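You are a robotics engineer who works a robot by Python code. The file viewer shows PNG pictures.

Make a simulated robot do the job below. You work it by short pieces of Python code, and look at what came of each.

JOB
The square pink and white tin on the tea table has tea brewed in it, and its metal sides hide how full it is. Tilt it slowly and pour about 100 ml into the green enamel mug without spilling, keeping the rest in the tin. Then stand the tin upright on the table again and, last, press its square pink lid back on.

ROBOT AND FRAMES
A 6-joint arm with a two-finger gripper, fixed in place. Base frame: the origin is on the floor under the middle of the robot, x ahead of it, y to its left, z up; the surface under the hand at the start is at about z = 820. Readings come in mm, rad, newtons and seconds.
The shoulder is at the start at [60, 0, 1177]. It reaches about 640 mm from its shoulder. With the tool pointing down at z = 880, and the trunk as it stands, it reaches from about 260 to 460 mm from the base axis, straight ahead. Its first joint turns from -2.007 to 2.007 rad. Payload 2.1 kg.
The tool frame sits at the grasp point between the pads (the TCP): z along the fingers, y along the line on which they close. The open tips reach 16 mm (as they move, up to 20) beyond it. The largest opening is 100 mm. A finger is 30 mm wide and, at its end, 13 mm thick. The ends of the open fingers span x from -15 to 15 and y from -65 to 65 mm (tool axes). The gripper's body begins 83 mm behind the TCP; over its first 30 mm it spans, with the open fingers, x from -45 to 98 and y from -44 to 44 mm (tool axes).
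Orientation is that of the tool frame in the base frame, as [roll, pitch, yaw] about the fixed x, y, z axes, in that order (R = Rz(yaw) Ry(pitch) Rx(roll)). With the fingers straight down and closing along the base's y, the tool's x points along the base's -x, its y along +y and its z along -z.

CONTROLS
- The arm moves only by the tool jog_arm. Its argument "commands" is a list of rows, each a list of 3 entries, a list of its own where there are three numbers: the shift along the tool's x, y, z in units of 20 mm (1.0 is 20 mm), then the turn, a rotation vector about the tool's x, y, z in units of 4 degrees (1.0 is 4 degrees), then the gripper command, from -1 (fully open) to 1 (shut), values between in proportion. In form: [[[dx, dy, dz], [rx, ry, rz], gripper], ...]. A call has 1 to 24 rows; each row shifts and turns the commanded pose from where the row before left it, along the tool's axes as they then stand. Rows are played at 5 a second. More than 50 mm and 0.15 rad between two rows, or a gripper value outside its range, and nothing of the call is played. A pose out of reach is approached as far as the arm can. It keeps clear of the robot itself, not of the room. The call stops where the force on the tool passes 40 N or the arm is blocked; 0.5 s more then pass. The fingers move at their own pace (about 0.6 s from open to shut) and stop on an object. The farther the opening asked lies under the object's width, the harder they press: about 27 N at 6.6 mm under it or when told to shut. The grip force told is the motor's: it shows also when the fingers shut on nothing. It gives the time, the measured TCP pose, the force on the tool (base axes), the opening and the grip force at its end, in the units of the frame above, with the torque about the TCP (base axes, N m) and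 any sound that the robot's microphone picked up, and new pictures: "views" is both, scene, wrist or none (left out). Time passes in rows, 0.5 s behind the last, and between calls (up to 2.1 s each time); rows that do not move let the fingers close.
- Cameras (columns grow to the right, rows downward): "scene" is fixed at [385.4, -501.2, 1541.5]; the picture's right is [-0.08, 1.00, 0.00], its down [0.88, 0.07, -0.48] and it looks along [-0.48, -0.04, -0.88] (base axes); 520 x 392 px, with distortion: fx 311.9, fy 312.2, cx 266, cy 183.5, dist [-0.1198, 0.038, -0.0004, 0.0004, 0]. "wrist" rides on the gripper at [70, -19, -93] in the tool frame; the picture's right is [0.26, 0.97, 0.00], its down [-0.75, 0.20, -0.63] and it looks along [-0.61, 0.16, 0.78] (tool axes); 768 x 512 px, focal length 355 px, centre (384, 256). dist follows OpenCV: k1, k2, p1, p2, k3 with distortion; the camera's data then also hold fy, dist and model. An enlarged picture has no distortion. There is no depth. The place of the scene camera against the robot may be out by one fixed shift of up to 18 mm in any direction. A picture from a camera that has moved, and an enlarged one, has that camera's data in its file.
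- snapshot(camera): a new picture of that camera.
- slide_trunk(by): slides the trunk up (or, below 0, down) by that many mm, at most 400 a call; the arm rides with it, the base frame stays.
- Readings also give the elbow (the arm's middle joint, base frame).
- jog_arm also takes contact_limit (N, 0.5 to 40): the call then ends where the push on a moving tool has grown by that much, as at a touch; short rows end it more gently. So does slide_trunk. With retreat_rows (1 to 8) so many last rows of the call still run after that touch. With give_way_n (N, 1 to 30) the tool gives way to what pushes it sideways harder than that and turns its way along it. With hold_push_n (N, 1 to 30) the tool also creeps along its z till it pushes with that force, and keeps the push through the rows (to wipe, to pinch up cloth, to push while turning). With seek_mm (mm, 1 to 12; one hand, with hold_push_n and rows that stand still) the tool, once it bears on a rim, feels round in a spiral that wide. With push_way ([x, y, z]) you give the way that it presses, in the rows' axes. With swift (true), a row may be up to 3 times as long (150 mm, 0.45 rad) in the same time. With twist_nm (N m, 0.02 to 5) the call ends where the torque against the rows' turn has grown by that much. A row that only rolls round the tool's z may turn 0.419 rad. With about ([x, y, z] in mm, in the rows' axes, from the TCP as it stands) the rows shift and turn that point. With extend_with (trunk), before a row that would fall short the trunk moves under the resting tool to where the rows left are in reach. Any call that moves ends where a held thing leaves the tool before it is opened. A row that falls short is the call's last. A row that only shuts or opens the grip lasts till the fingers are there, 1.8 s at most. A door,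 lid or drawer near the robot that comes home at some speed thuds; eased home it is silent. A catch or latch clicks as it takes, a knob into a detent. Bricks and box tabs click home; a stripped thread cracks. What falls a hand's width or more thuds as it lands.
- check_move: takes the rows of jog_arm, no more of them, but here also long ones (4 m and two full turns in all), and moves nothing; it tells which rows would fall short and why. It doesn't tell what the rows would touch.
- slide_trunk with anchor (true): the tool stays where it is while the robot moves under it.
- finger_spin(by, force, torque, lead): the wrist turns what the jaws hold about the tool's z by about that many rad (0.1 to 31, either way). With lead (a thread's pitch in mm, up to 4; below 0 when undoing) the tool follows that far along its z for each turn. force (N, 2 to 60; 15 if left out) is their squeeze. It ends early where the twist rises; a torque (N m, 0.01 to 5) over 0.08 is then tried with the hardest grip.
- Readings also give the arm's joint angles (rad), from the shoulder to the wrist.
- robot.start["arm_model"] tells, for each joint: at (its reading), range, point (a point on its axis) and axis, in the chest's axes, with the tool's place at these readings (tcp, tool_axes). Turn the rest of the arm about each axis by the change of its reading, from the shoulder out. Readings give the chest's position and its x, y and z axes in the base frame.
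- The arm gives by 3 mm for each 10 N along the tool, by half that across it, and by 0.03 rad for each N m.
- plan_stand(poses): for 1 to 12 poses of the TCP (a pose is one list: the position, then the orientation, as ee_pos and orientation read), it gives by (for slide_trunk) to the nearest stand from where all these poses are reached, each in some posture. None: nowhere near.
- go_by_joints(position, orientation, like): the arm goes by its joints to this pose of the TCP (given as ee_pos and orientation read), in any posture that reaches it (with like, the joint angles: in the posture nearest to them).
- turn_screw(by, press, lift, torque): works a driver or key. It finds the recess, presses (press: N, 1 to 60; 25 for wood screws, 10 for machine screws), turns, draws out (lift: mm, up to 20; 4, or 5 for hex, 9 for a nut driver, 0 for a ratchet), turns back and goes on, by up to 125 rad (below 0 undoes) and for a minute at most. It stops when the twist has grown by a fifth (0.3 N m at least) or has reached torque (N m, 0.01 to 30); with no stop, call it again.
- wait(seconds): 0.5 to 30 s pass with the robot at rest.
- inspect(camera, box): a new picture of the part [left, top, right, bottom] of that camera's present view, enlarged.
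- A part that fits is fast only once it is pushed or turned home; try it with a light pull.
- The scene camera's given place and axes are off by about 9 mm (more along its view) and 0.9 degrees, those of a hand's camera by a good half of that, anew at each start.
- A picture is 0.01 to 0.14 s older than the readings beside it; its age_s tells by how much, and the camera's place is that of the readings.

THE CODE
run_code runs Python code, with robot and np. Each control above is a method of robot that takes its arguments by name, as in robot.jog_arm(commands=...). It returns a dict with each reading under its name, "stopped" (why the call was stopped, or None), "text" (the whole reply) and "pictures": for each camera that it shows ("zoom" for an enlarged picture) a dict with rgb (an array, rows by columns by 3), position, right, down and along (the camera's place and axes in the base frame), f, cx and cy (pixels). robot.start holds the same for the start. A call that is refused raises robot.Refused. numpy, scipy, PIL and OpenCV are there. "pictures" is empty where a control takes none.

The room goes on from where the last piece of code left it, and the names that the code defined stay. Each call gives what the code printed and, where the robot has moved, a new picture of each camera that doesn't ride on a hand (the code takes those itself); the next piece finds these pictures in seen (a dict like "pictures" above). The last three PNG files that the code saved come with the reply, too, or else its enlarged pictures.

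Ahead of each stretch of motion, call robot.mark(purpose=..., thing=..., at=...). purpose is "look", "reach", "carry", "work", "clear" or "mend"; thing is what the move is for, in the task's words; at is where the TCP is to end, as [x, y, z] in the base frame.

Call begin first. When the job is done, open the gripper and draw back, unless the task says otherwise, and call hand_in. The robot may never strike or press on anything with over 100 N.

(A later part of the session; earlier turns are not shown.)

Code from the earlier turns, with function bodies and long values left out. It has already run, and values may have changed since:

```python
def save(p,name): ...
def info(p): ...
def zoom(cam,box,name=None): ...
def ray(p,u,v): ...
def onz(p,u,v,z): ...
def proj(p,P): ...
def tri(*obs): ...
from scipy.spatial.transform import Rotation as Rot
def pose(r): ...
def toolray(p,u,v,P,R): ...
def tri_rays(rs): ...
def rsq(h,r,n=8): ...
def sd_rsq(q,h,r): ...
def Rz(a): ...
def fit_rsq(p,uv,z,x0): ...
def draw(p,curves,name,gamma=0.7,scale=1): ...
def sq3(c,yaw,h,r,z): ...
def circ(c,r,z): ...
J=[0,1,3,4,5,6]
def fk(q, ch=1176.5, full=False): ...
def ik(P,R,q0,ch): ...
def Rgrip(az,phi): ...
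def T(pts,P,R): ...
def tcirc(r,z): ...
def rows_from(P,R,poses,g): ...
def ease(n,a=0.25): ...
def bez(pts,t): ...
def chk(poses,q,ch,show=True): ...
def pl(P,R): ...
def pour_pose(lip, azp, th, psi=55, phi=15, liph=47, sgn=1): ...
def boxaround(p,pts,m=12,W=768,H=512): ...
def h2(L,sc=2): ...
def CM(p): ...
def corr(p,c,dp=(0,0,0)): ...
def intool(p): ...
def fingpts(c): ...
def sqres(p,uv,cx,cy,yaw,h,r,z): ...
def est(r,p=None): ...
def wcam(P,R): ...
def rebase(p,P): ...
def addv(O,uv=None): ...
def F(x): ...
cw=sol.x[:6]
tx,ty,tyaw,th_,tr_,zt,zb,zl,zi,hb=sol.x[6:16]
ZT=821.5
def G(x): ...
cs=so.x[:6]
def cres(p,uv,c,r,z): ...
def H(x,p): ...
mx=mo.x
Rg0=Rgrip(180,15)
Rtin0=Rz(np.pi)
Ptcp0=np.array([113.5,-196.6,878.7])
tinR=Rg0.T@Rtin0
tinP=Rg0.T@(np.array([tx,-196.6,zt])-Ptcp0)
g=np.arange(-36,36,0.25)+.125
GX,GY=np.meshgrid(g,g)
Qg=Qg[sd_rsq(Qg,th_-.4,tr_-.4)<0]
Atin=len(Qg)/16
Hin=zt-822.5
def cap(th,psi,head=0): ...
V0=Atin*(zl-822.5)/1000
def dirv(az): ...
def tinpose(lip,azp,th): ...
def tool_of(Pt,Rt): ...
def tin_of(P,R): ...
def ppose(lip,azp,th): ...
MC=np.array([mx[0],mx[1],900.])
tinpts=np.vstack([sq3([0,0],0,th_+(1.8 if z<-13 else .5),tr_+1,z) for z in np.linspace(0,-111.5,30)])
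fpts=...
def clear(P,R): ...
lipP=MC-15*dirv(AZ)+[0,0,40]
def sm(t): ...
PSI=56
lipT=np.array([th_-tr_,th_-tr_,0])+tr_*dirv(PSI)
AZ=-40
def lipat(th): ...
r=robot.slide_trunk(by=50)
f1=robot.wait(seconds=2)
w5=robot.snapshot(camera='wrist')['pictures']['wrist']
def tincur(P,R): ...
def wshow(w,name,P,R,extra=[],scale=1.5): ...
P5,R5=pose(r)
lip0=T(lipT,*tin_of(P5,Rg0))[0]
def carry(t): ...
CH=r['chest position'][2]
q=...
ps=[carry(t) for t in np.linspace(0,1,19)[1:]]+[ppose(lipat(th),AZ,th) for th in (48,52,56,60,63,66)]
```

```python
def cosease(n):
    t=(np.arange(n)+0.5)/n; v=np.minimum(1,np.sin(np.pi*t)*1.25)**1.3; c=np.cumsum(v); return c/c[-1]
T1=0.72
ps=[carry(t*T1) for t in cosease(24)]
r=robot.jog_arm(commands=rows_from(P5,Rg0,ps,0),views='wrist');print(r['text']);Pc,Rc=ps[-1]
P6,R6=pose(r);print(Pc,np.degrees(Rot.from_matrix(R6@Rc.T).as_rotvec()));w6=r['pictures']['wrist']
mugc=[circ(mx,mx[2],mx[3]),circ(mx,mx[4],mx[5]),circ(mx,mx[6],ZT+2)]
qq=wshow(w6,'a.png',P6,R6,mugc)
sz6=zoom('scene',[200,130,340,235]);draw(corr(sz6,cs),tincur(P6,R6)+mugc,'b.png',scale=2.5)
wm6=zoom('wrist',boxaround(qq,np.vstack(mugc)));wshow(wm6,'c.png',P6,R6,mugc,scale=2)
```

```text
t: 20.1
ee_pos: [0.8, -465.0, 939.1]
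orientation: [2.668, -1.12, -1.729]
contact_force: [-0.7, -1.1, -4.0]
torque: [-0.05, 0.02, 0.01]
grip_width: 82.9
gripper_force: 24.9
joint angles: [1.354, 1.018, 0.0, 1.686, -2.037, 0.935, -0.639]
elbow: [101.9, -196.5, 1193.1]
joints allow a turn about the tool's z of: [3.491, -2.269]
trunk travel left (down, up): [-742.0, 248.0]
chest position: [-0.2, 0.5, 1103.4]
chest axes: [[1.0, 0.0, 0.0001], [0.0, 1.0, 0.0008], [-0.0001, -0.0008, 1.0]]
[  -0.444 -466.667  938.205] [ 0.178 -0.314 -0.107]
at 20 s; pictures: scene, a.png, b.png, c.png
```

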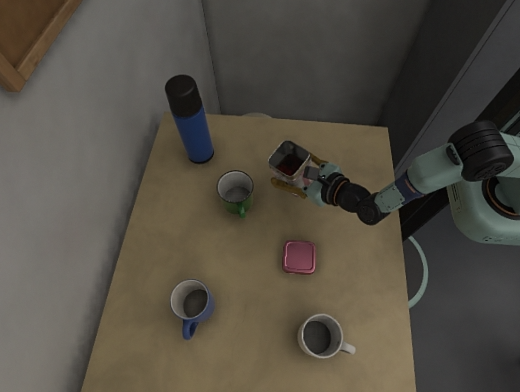

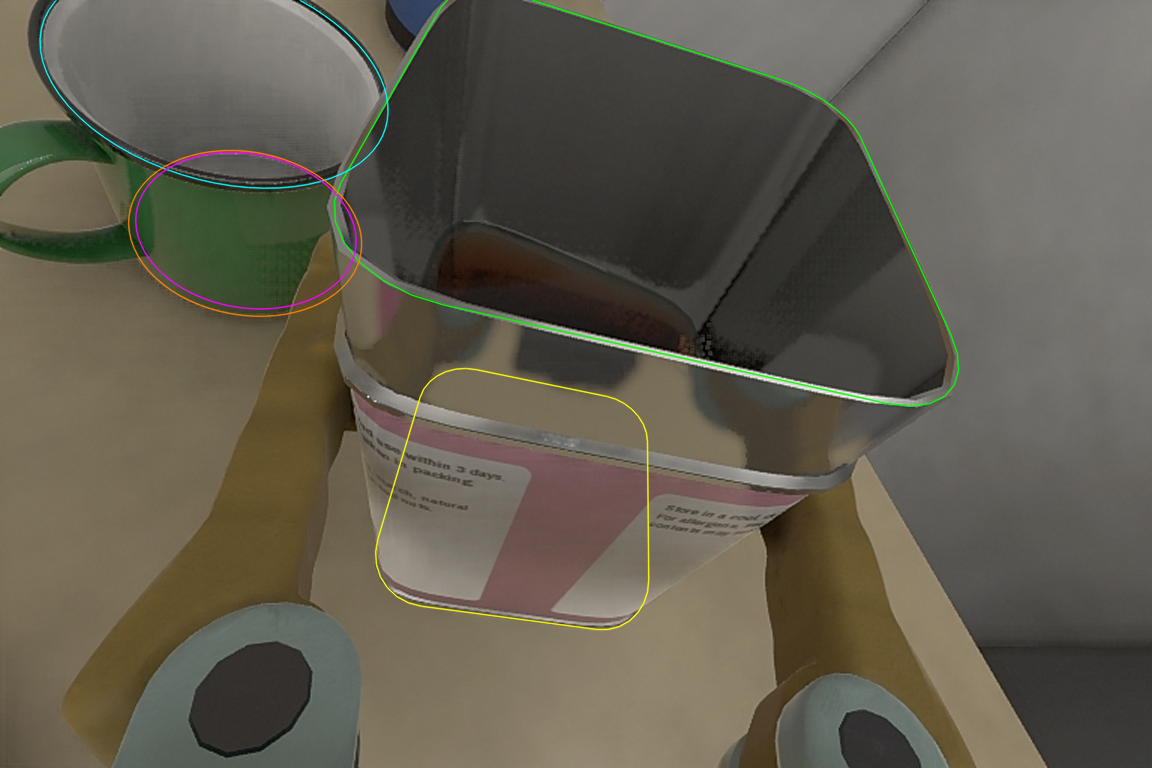

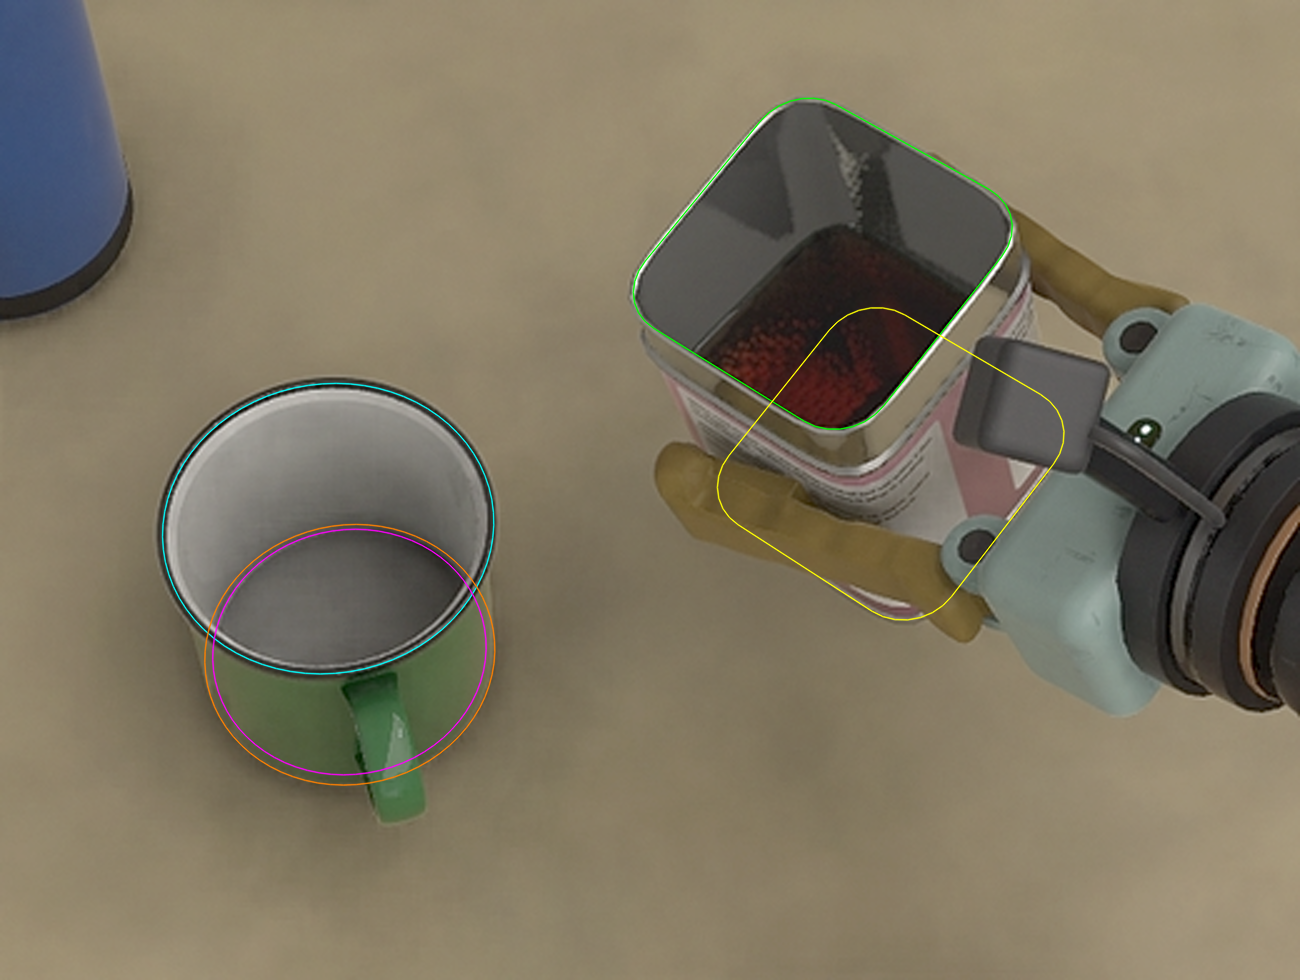

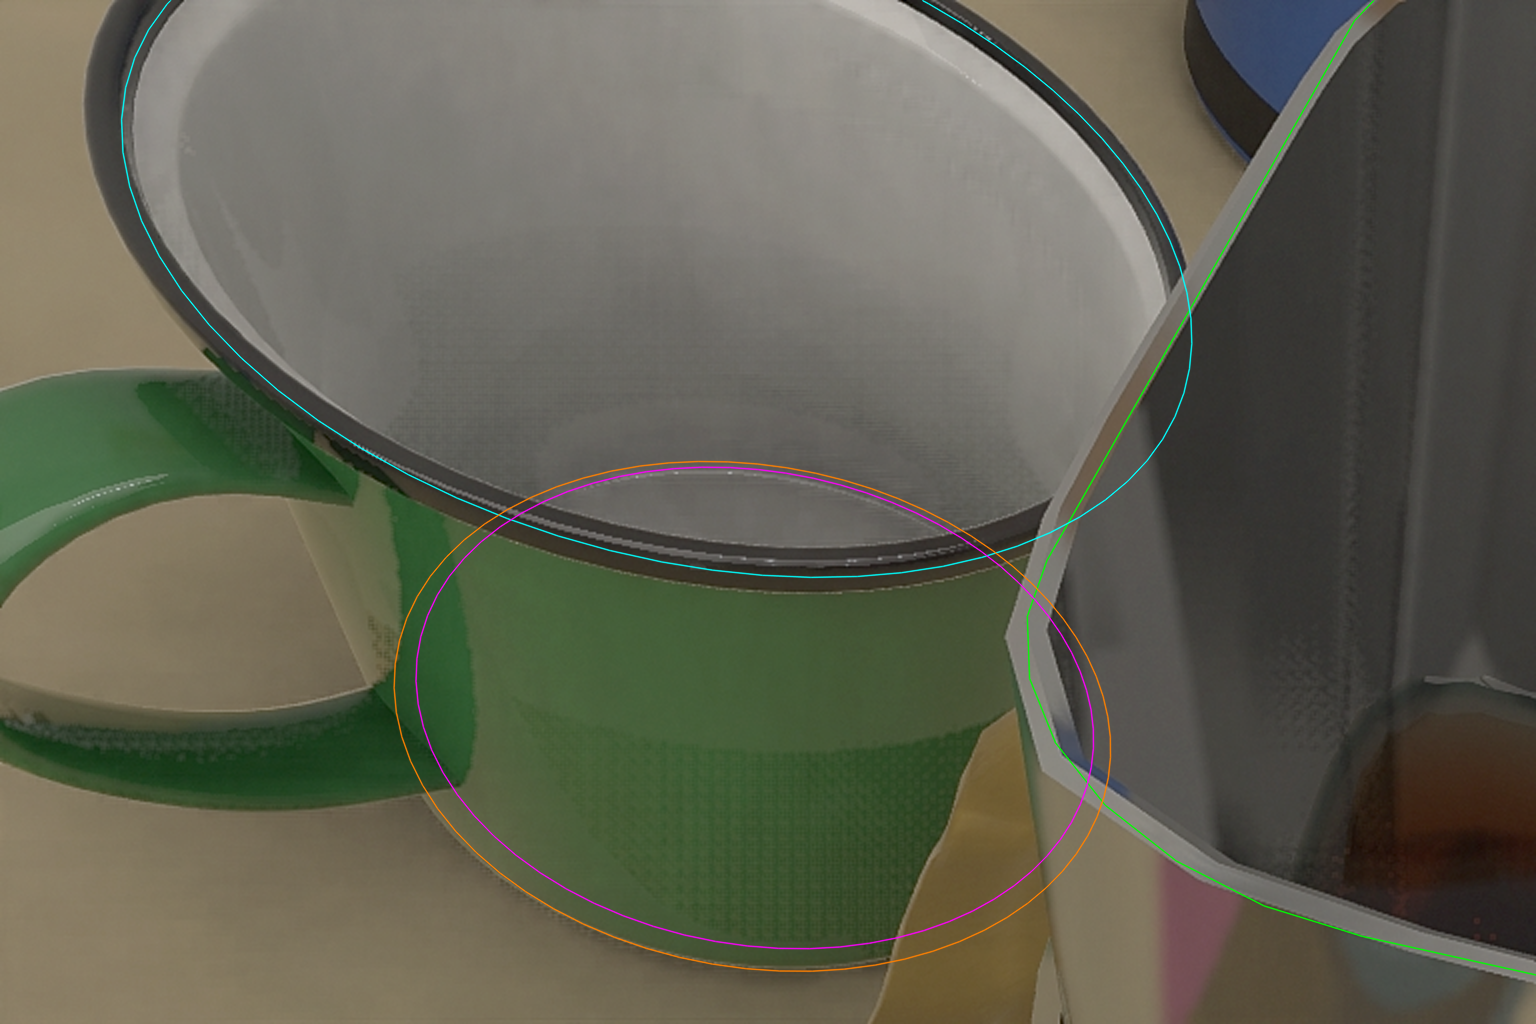

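```python
robot.mark(purpose='work',thing='pour tea from the tin into the green enamel mug',at=ppose(lipat(62),AZ,62)[0].round(0).tolist())
def pre(u): # 0..1 from the stop to 48 deg
    k=0.86
    if u<=k: return carry(T1+(1-T1)*u/k)
    th=44+4*(u-k)/(1-k);return ppose(lipat(th),AZ,th)
ps=[pre(t) for t in cosease(24)]
r=robot.jog_arm(commands=rows_from((Pc+P6)/2,Rc,ps,0),views='wrist');print(r['text']);Pc,Rc=ps[-1]
f2=robot.wait(seconds=2.5);print(f2['mean force'])
def state(r):
    P,R=pose(r);Pt,Rt=tin_of(P,R);gv=Rt.T@[0,0,-1]
    th=np.degrees(np.arccos(Rt[2,2]));psi=np.degrees(np.arctan2(gv[1],gv[0]))
    return th,psi,T(lipT,Pt,Rt)[0]
print(state(r),state(f2),lipat(48))
from scipy.optimize import brentq
def tealine(P,R,V):
    Pt,Rt=tin_of(P,R);n=Rt[2]
    sl_=-(Qg@n[:2])/n[2]
    z0=brentq(lambda z:np.clip(z+sl_,0,None).sum()/16000-V,-300,300)
    Q=rsq(th_-.4,tr_-.4);Q=np.vstack([np.linspace(a,b,4,endpoint=False) for a,b in zip(Q,np.roll(Q,-1,0))])
    return T(np.c_[Q,np.clip(z0-(Q@n[:2])/n[2],0,None)-Hin],Pt,Rt)
P7,R7=pose(f2);w7=robot.snapshot(camera='wrist')['pictures']['wrist']
qq=wshow(w7,'a.png',P7,R7,[mugc[0],tealine(P7,R7,V0)],scale=2)
sz7=zoom('scene',[195,135,305,218]);draw(corr(sz7,cs),tincur(P7,R7)[:1]+[tealine(P7,R7,V0)],'b.png',scale=2.5)
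```

```text
t: 26.3
ee_pos: [-27.0, -536.8, 944.5]
orientation: [2.325, -0.571, -0.959]
contact_force: [-0.6, -0.1, -4.8]
torque: [-0.05, -0.05, -0.01]
grip_width: 82.9
gripper_force: 24.7
joint angles: [1.576, 1.066, 0.0, 1.232, -1.709, 0.394, -1.977]
elbow: [58.5, -204.4, 1183.4]
joints allow a turn about the tool's z of: [4.887, -1.047]
trunk travel left (down, up): [-742.0, 248.0]
chest position: [-0.2, 0.3, 1103.4]
chest axes: [[1.0, 0.0, 0.0001], [0.0, 1.0, 0.001], [-0.0001, -0.001, 1.0]]
[-0.05, 0.14, -4.92]
(np.float64(47.84336048714257), np.float64(55.81001249720195), array([  23.695, -583.519,  949.519])) (np.float64(47.855631489405944), np.float64(55.87289278602647), array([  23.673, -583.544,  949.506])) [  24.066 -582.566  949.5  ]
at 29 s; pictures: scene, a.png, b.png
```

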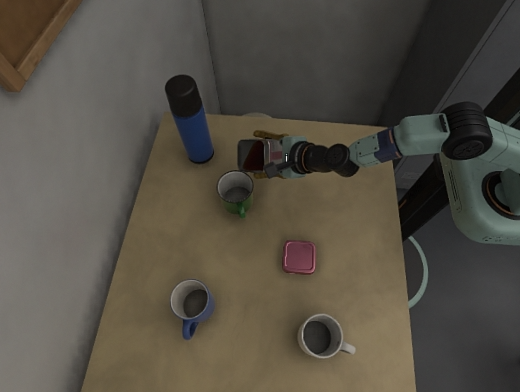

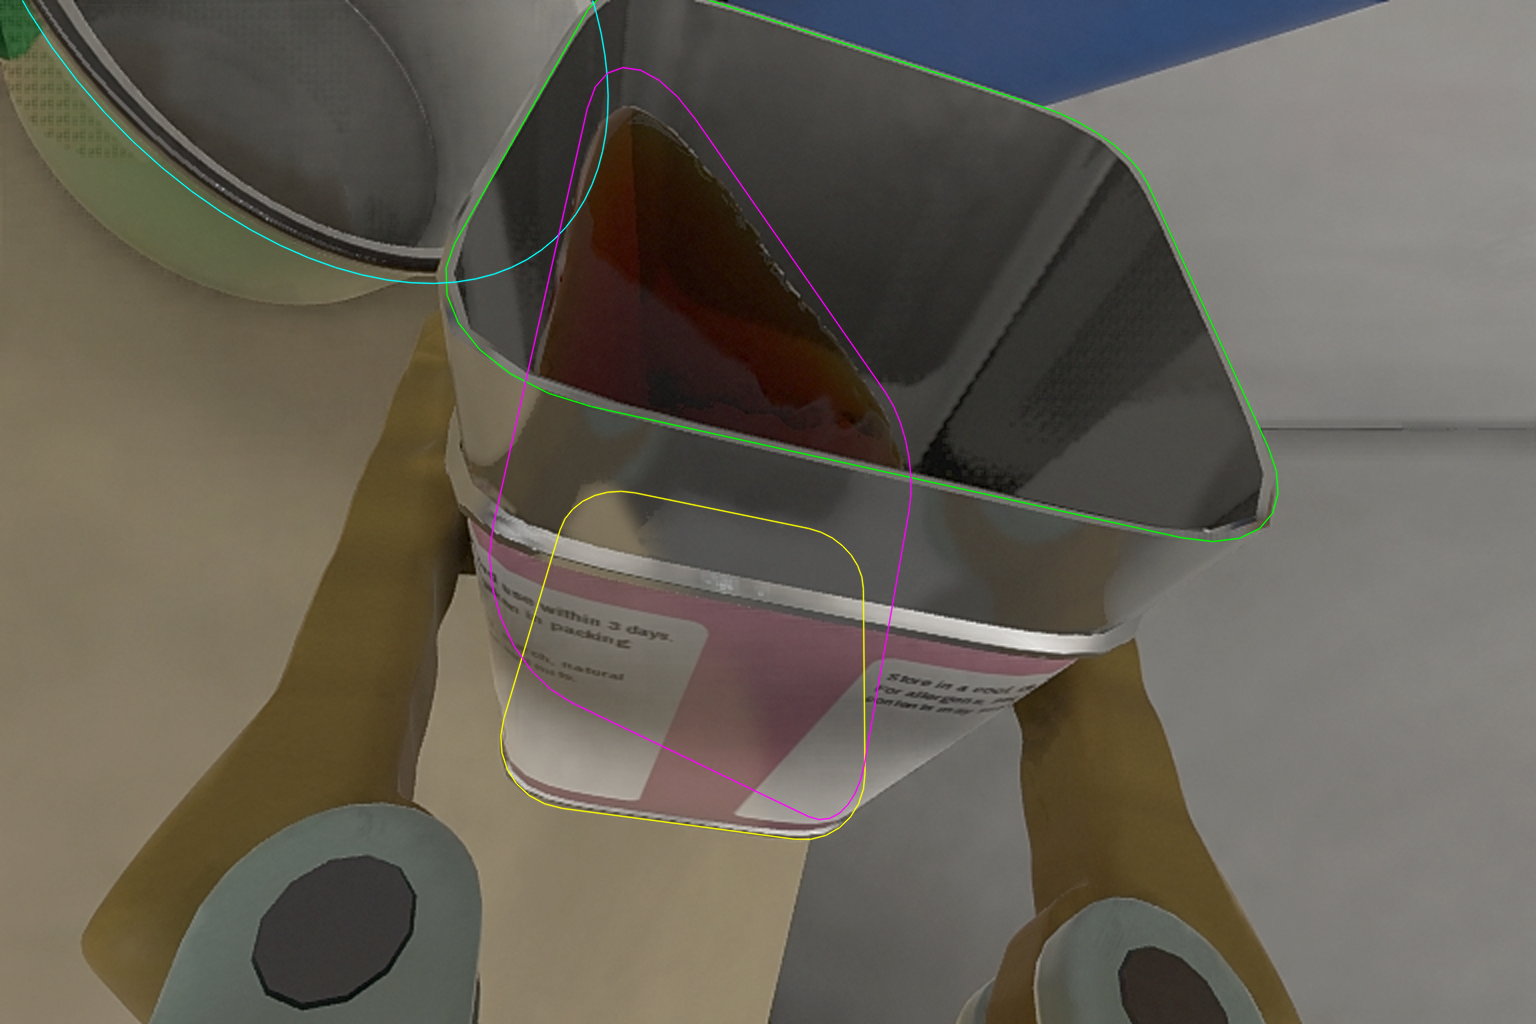

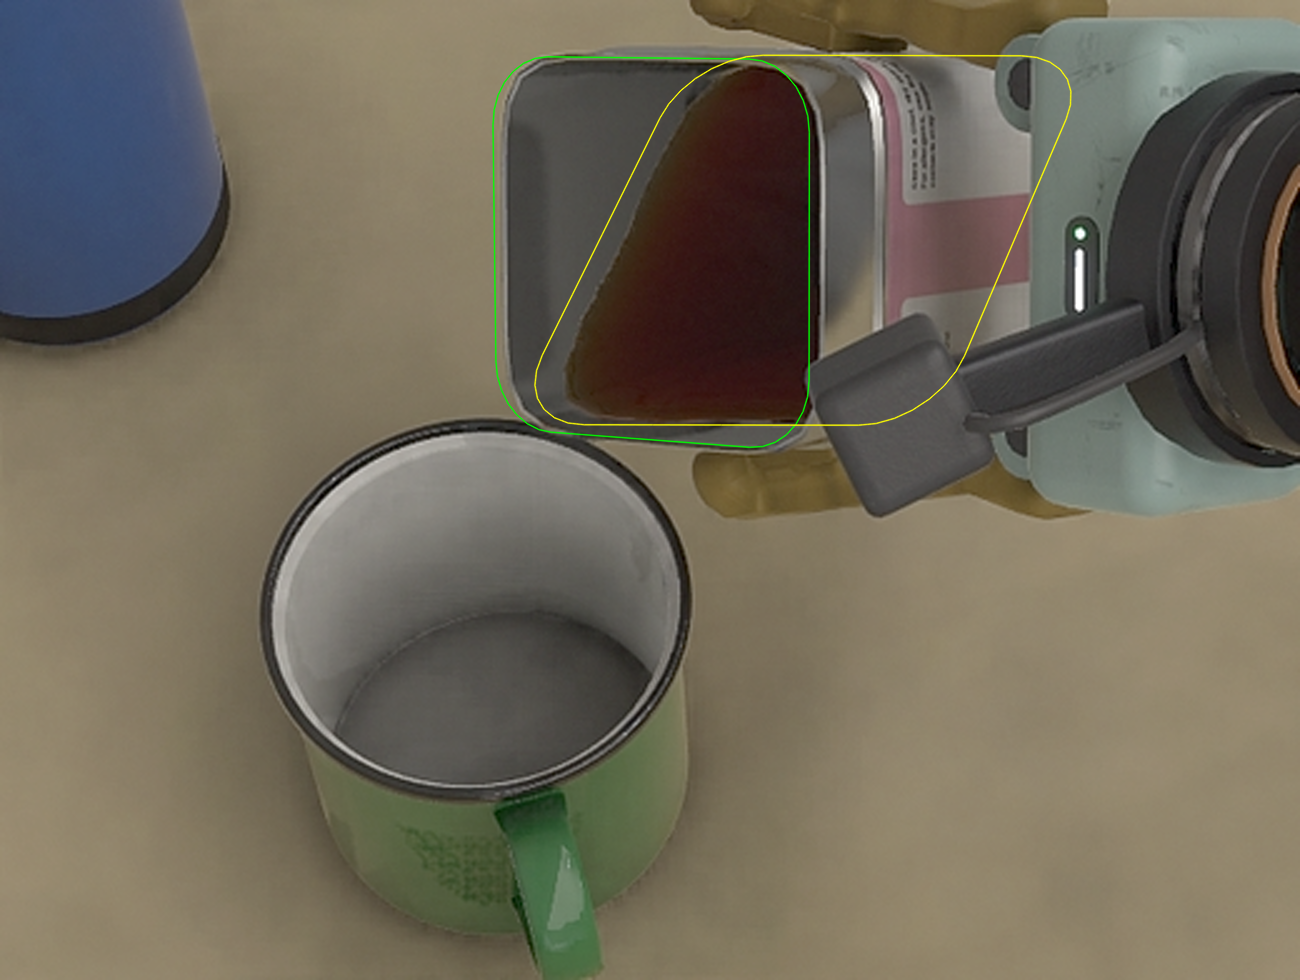

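```python
OFF=np.array([0.5,-2.5,0.5])
def tilt(th0,th1,n,ramp=False,prof=None,hold=0):
    global Pc,Rc,r
    ts=ease(n,0.12) if prof is None else prof
    ps=[ppose(lipat(th0+(th1-th0)*t)+OFF*(min(1,3*t) if ramp else 1),AZ,th0+(th1-th0)*t) for t in ts]
    ps+=[ps[-1]]*hold
    r=robot.jog_arm(commands=rows_from(Pc,Rc,ps,0),views='wrist');Pc,Rc=ps[-1]
    print(r['text']);print(state(r));return r
r=tilt(48,60,24,ramp=True)
w8=r['pictures']['wrist'];sz8=zoom('scene',[195,148,285,216])
draw(w8,[],'a.png',scale=1.5)
def mugr(z): return np.interp(z,[mx[5],mx[8]],[mx[4],mx[7]])
def mugV(z): return np.pi*((mugr(z)+mx[4])/2)**2*(z-mx[5])/1000
def mugz(V): return brentq(lambda z:mugV(z)-V,820,900)
def arc(z,a0,a1): 
    a=np.radians(np.linspace(a0,a1,20));c=np.c_[mx[0]+mugr(z)*np.cos(a),mx[1]+mugr(z)*np.sin(a),np.full(20,z)];return np.r_[c,c[::-1]]
marks=[arc(mugz(V),205,225) for V in (0,50,100)]
draw(corr(sz8,cs),marks,'b.png',scale=2.5)
```

```text
t: 33.8
ee_pos: [-26.6, -538.7, 950.7]
orientation: [2.267, -0.368, -0.933]
contact_force: [0.1, 0.1, -4.1]
torque: [-0.05, -0.04, -0.01]
grip_width: 82.9
gripper_force: 24.3
joint angles: [1.52, 1.147, 0.0, 1.0, -1.258, 0.567, -2.58]
elbow: [71.0, -212.0, 1166.5]
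joints allow a turn about the tool's z of: [5.585, -0.349]
trunk travel left (down, up): [-742.0, 248.0]
chest position: [-0.3, 0.3, 1103.4]
chest axes: [[1.0, 0.0, 0.0002], [0.0, 1.0, 0.001], [-0.0002, -0.001, 1.0]]
(np.float64(59.84359538059686), np.float64(55.89094553542436), array([  23.723, -585.142,  941.292]))
at 34 s; pictures: scene, a.png, b.png
```

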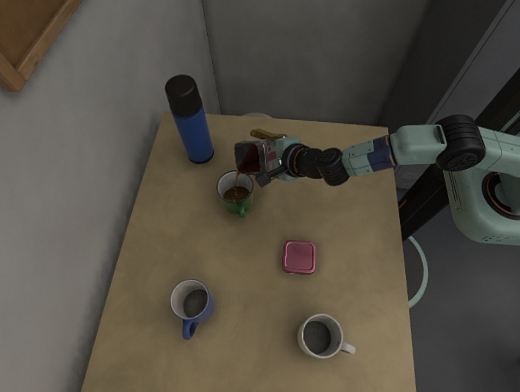

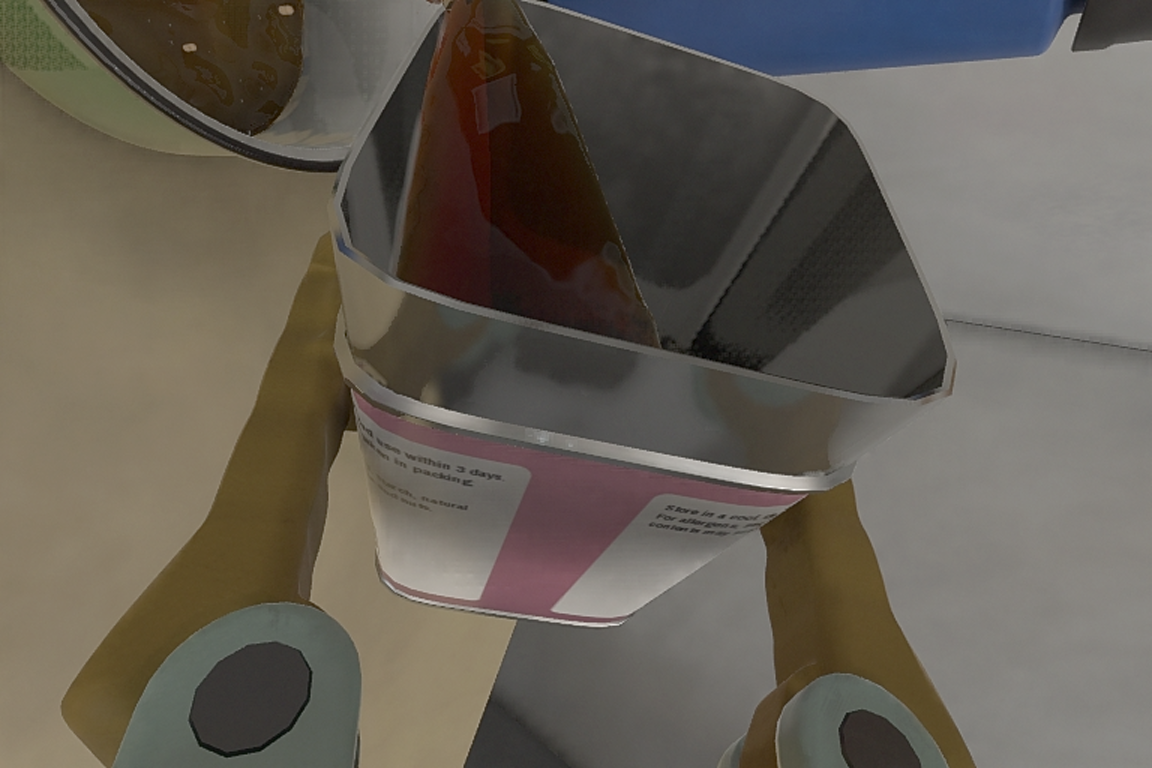

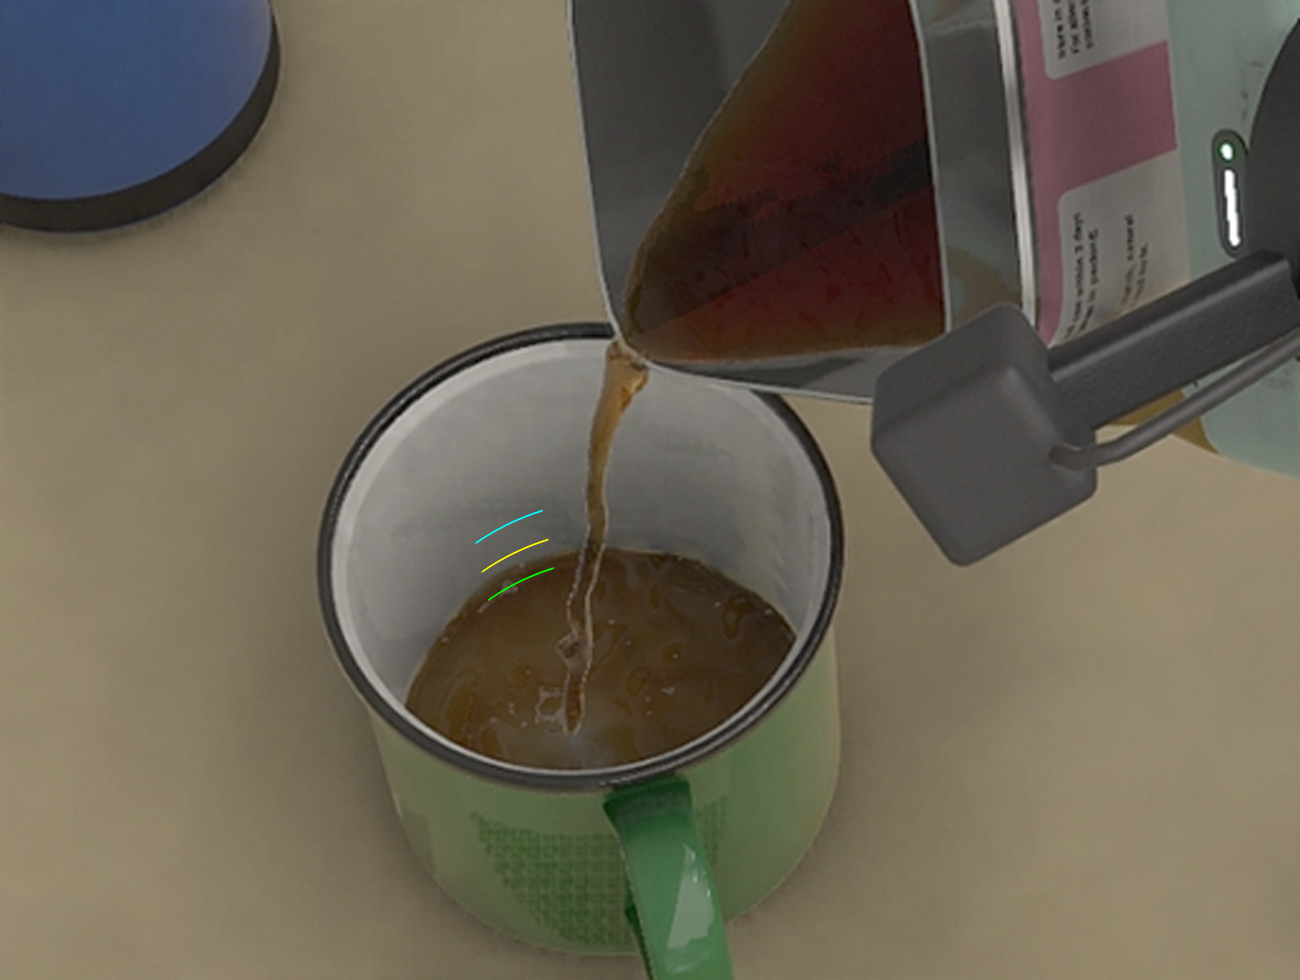

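```python
sz9a=zoom('scene',[195,148,285,216])
r=tilt(60,63.3,8)
w9=r['pictures']['wrist'];sz9=zoom('scene',[195,148,285,216])
draw(corr(sz9a,cs),marks,'a.png',scale=2.5)
draw(corr(sz9,cs),marks,'b.png',scale=2.5)
```

```text
t: 38.1
ee_pos: [-25.3, -538.0, 951.2]
orientation: [2.249, -0.314, -0.924]
contact_force: [0.2, -0.2, -3.7]
torque: [-0.06, -0.09, 0.02]
grip_width: 82.9
gripper_force: 24.3
joint angles: [1.508, 1.173, 0.0, 0.941, -1.213, 0.618, -2.676]
elbow: [75.3, -215.2, 1161.8]
joints allow a turn about the tool's z of: [5.585, -0.349]
trunk travel left (down, up): [-742.0, 248.0]
chest position: [-0.2, 0.4, 1103.4]
chest axes: [[1.0, 0.0, 0.0001], [0.0, 1.0, 0.0008], [-0.0001, -0.0008, 1.0]]
(np.float64(63.07759041156047), np.float64(56.16584201681319), array([  24.64 , -583.919,  937.961]))
at 38 s; pictures: scene, a.png, b.png
```

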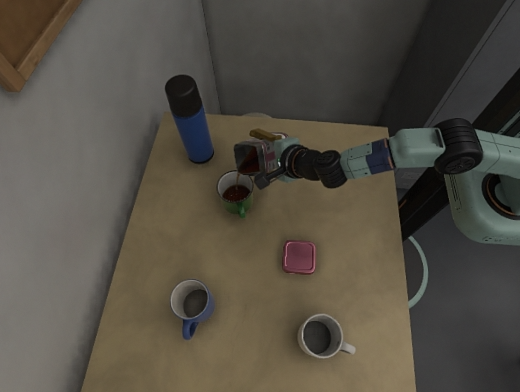

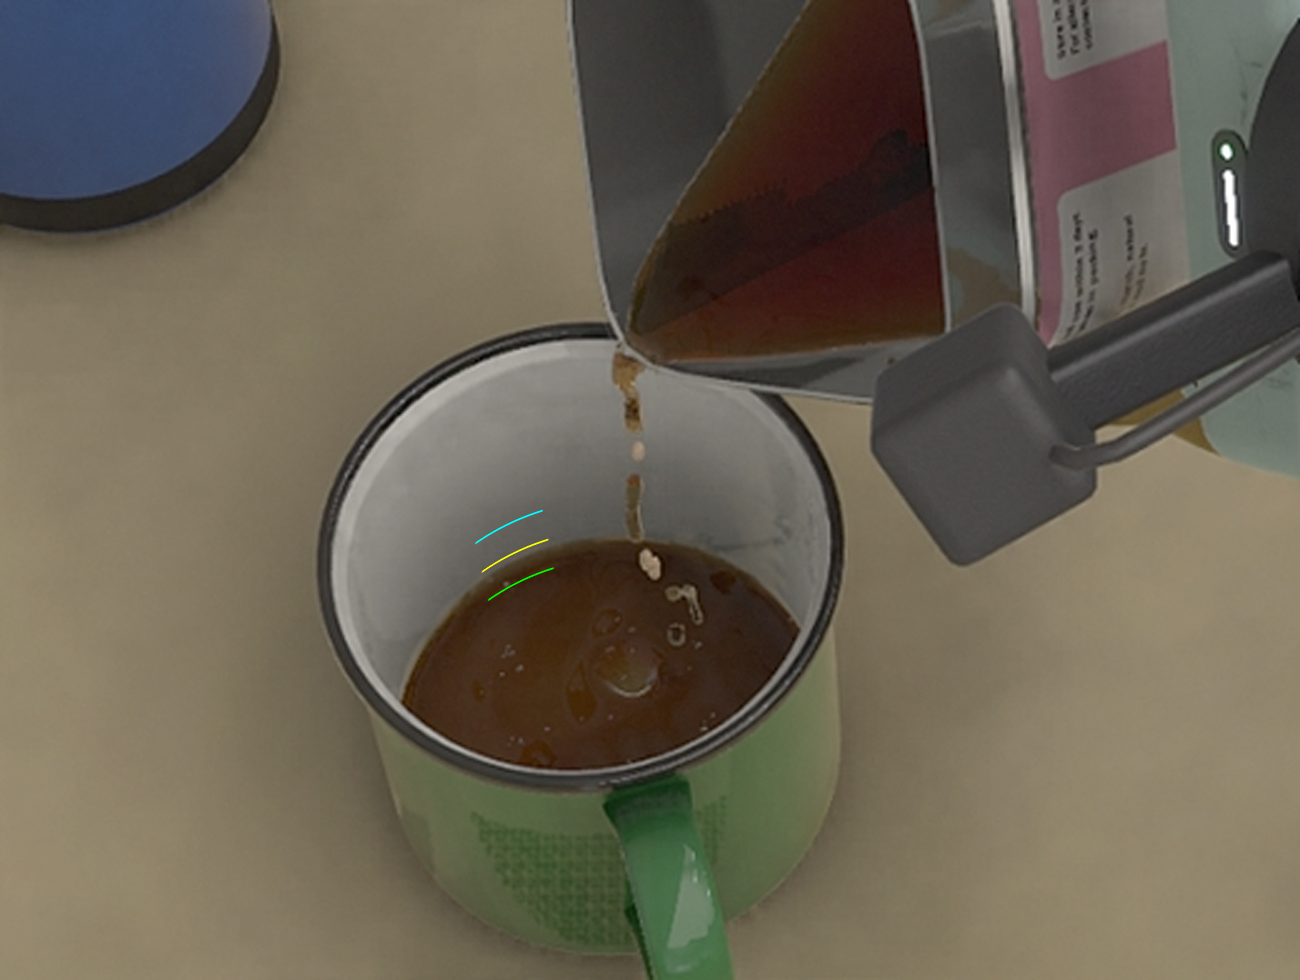

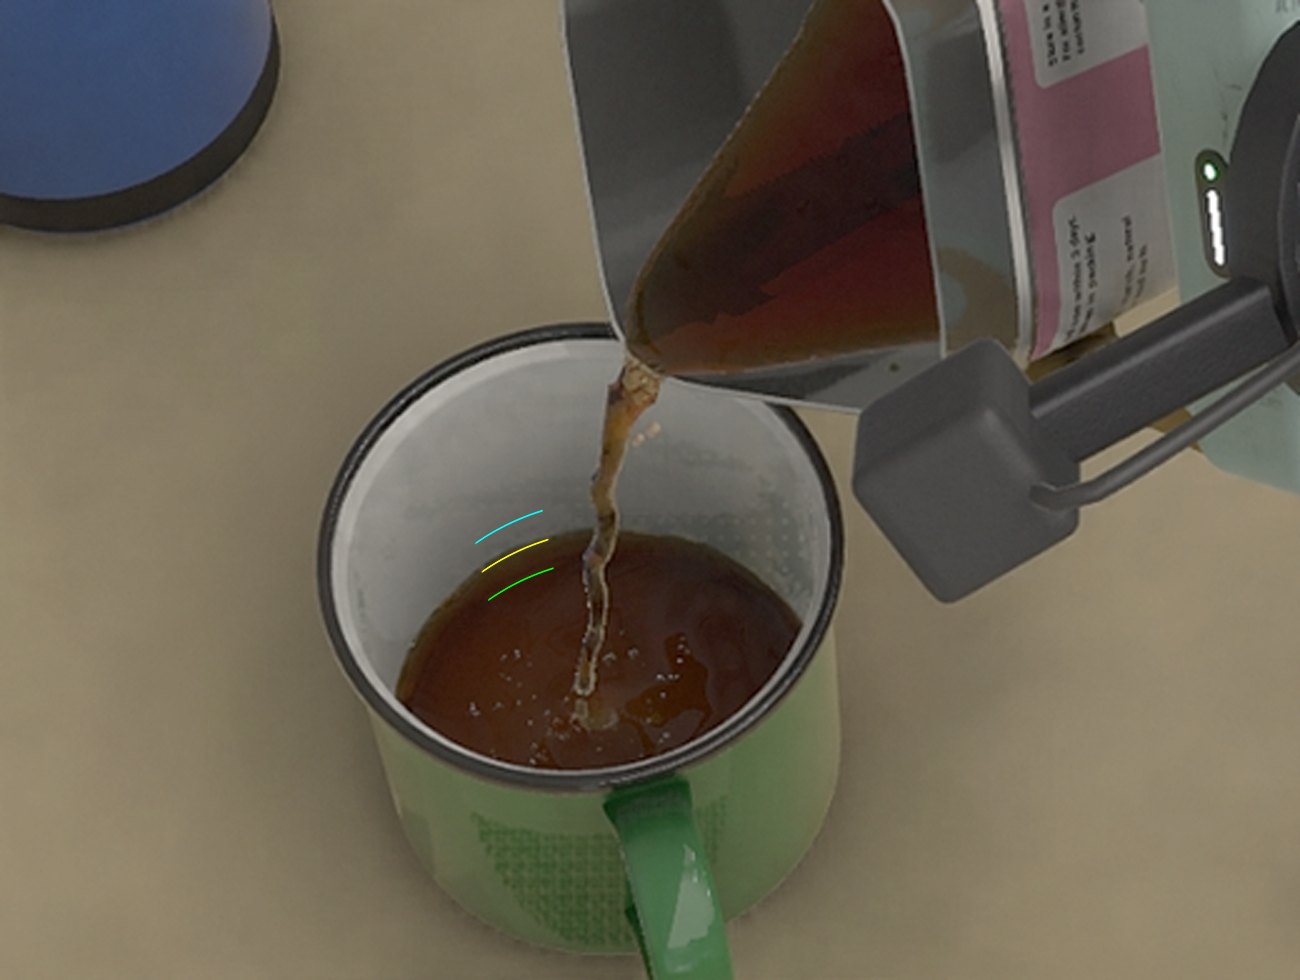

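```python
from scipy.ndimage import map_coordinates
def level(p,angs=np.arange(196,236,3)):
    q=corr(p,cs);im=p['rgb'].astype(float);zs=np.arange(826,875,0.1);out=[]
    for a in np.radians(angs):
        uv=proj(q,np.c_[mx[0]+mugr(zs)*np.cos(a),mx[1]+mugr(zs)*np.sin(a),zs])
        b=map_coordinates(im[...,2],[uv[:,1],uv[:,0]],order=1)
        d=b[16:]-b[:-16];out.append(zs[8+np.argmax(d)])
    z=np.median(out);return z,mugV(z)
sz10=zoom('scene',[195,148,285,216])
print([level(p) for p in (sz8,sz9a,sz9,sz10)])
V1=level(sz10)[1]
if not 60<V1<85: V1=71
tgt=brentq(lambda t:0.95*(cap(63.1,PSI)-cap(t,PSI))-(100-V1),63,70)+0.2;tgt=min(tgt,67.5);print(tgt)
r=tilt(63.3,tgt,7,hold=7)
sz11=zoom('scene',[195,148,285,216]);V2=level(sz11)[1];print('level',V2)
TH=tgt
if V2>92:
    r=tilt(tgt,54,8,hold=0);TH=54
    f3=robot.wait(seconds=2.5);print(f3['mean force'])
sz12=zoom('scene',[195,148,285,216]);print(level(sz12))
draw(corr(sz11,cs),marks,'a.png',scale=2.5)
draw(corr(sz12,cs),marks,'b.png',scale=2.5)
w12=robot.snapshot(camera='wrist')['pictures']['wrist'];P12,R12=pose(r)
wshow(w12,'c.png',P12,R12,[tealine(P12,R12,v) for v in (120,140,160)],scale=2)
```

```text
[(np.float64(830.2500000000009), np.float64(24.43988818865181)), (np.float64(832.9000000000016), np.float64(36.774797459585365)), (np.float64(837.2000000000025), np.float64(56.83578466943119)), (np.float64(840.3000000000033), np.float64(71.33358196057054))]
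66.47223911687793
t: 43.4
ee_pos: [-26.1, -540.6, 953.3]
orientation: [2.242, -0.255, -0.921]
contact_force: [0.3, -0.2, -3.9]
mean force: [-0.17, 0.07, -3.87]
torque: [0.0, -0.01, 0.03]
grip_width: 82.4
gripper_force: 23.6
joint angles: [1.494, 1.215, 0.0, 0.831, -1.115, 0.691, -2.829]
elbow: [78.8, -214.5, 1152.6]
joints allow a turn about the tool's z of: [5.76, -0.175]
trunk travel left (down, up): [-742.0, 248.0]
chest position: [-0.2, 0.5, 1103.4]
chest axes: [[1.0, 0.0, 0.0001], [0.0, 1.0, 0.0008], [-0.0001, -0.0008, 1.0]]
(np.float64(66.45855755446297), np.float64(55.74530950695425), array([  23.263, -585.812,  936.067]))
level 92.66610766265819
t: 45.6
ee_pos: [-27.6, -538.3, 946.9]
orientation: [2.293, -0.467, -0.943]
contact_force: [-0.6, 0.4, -3.0]
torque: [-0.03, -0.01, 0.01]
grip_width: 82.4
gripper_force: 24.2
joint angles: [1.548, 1.108, 0.0, 1.114, -1.436, 0.468, -2.327]
elbow: [64.7, -209.4, 1173.9]
joints allow a turn about the tool's z of: [5.236, -0.698]
trunk travel left (down, up): [-742.0, 248.0]
chest position: [-0.3, 0.5, 1103.4]
chest axes: [[1.0, 0.0, 0.0002], [0.0, 1.0, 0.0008], [-0.0002, -0.0008, 1.0]]
(np.float64(54.0103616036974), np.float64(55.90032547278509), array([  23.208, -585.103,  944.494]))
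[0.03, -0.02, -3.59]
(np.float64(846.1000000000046), np.float64(98.53784337213867))
at 49 s; pictures: scene, a.png, b.png, c.png
```

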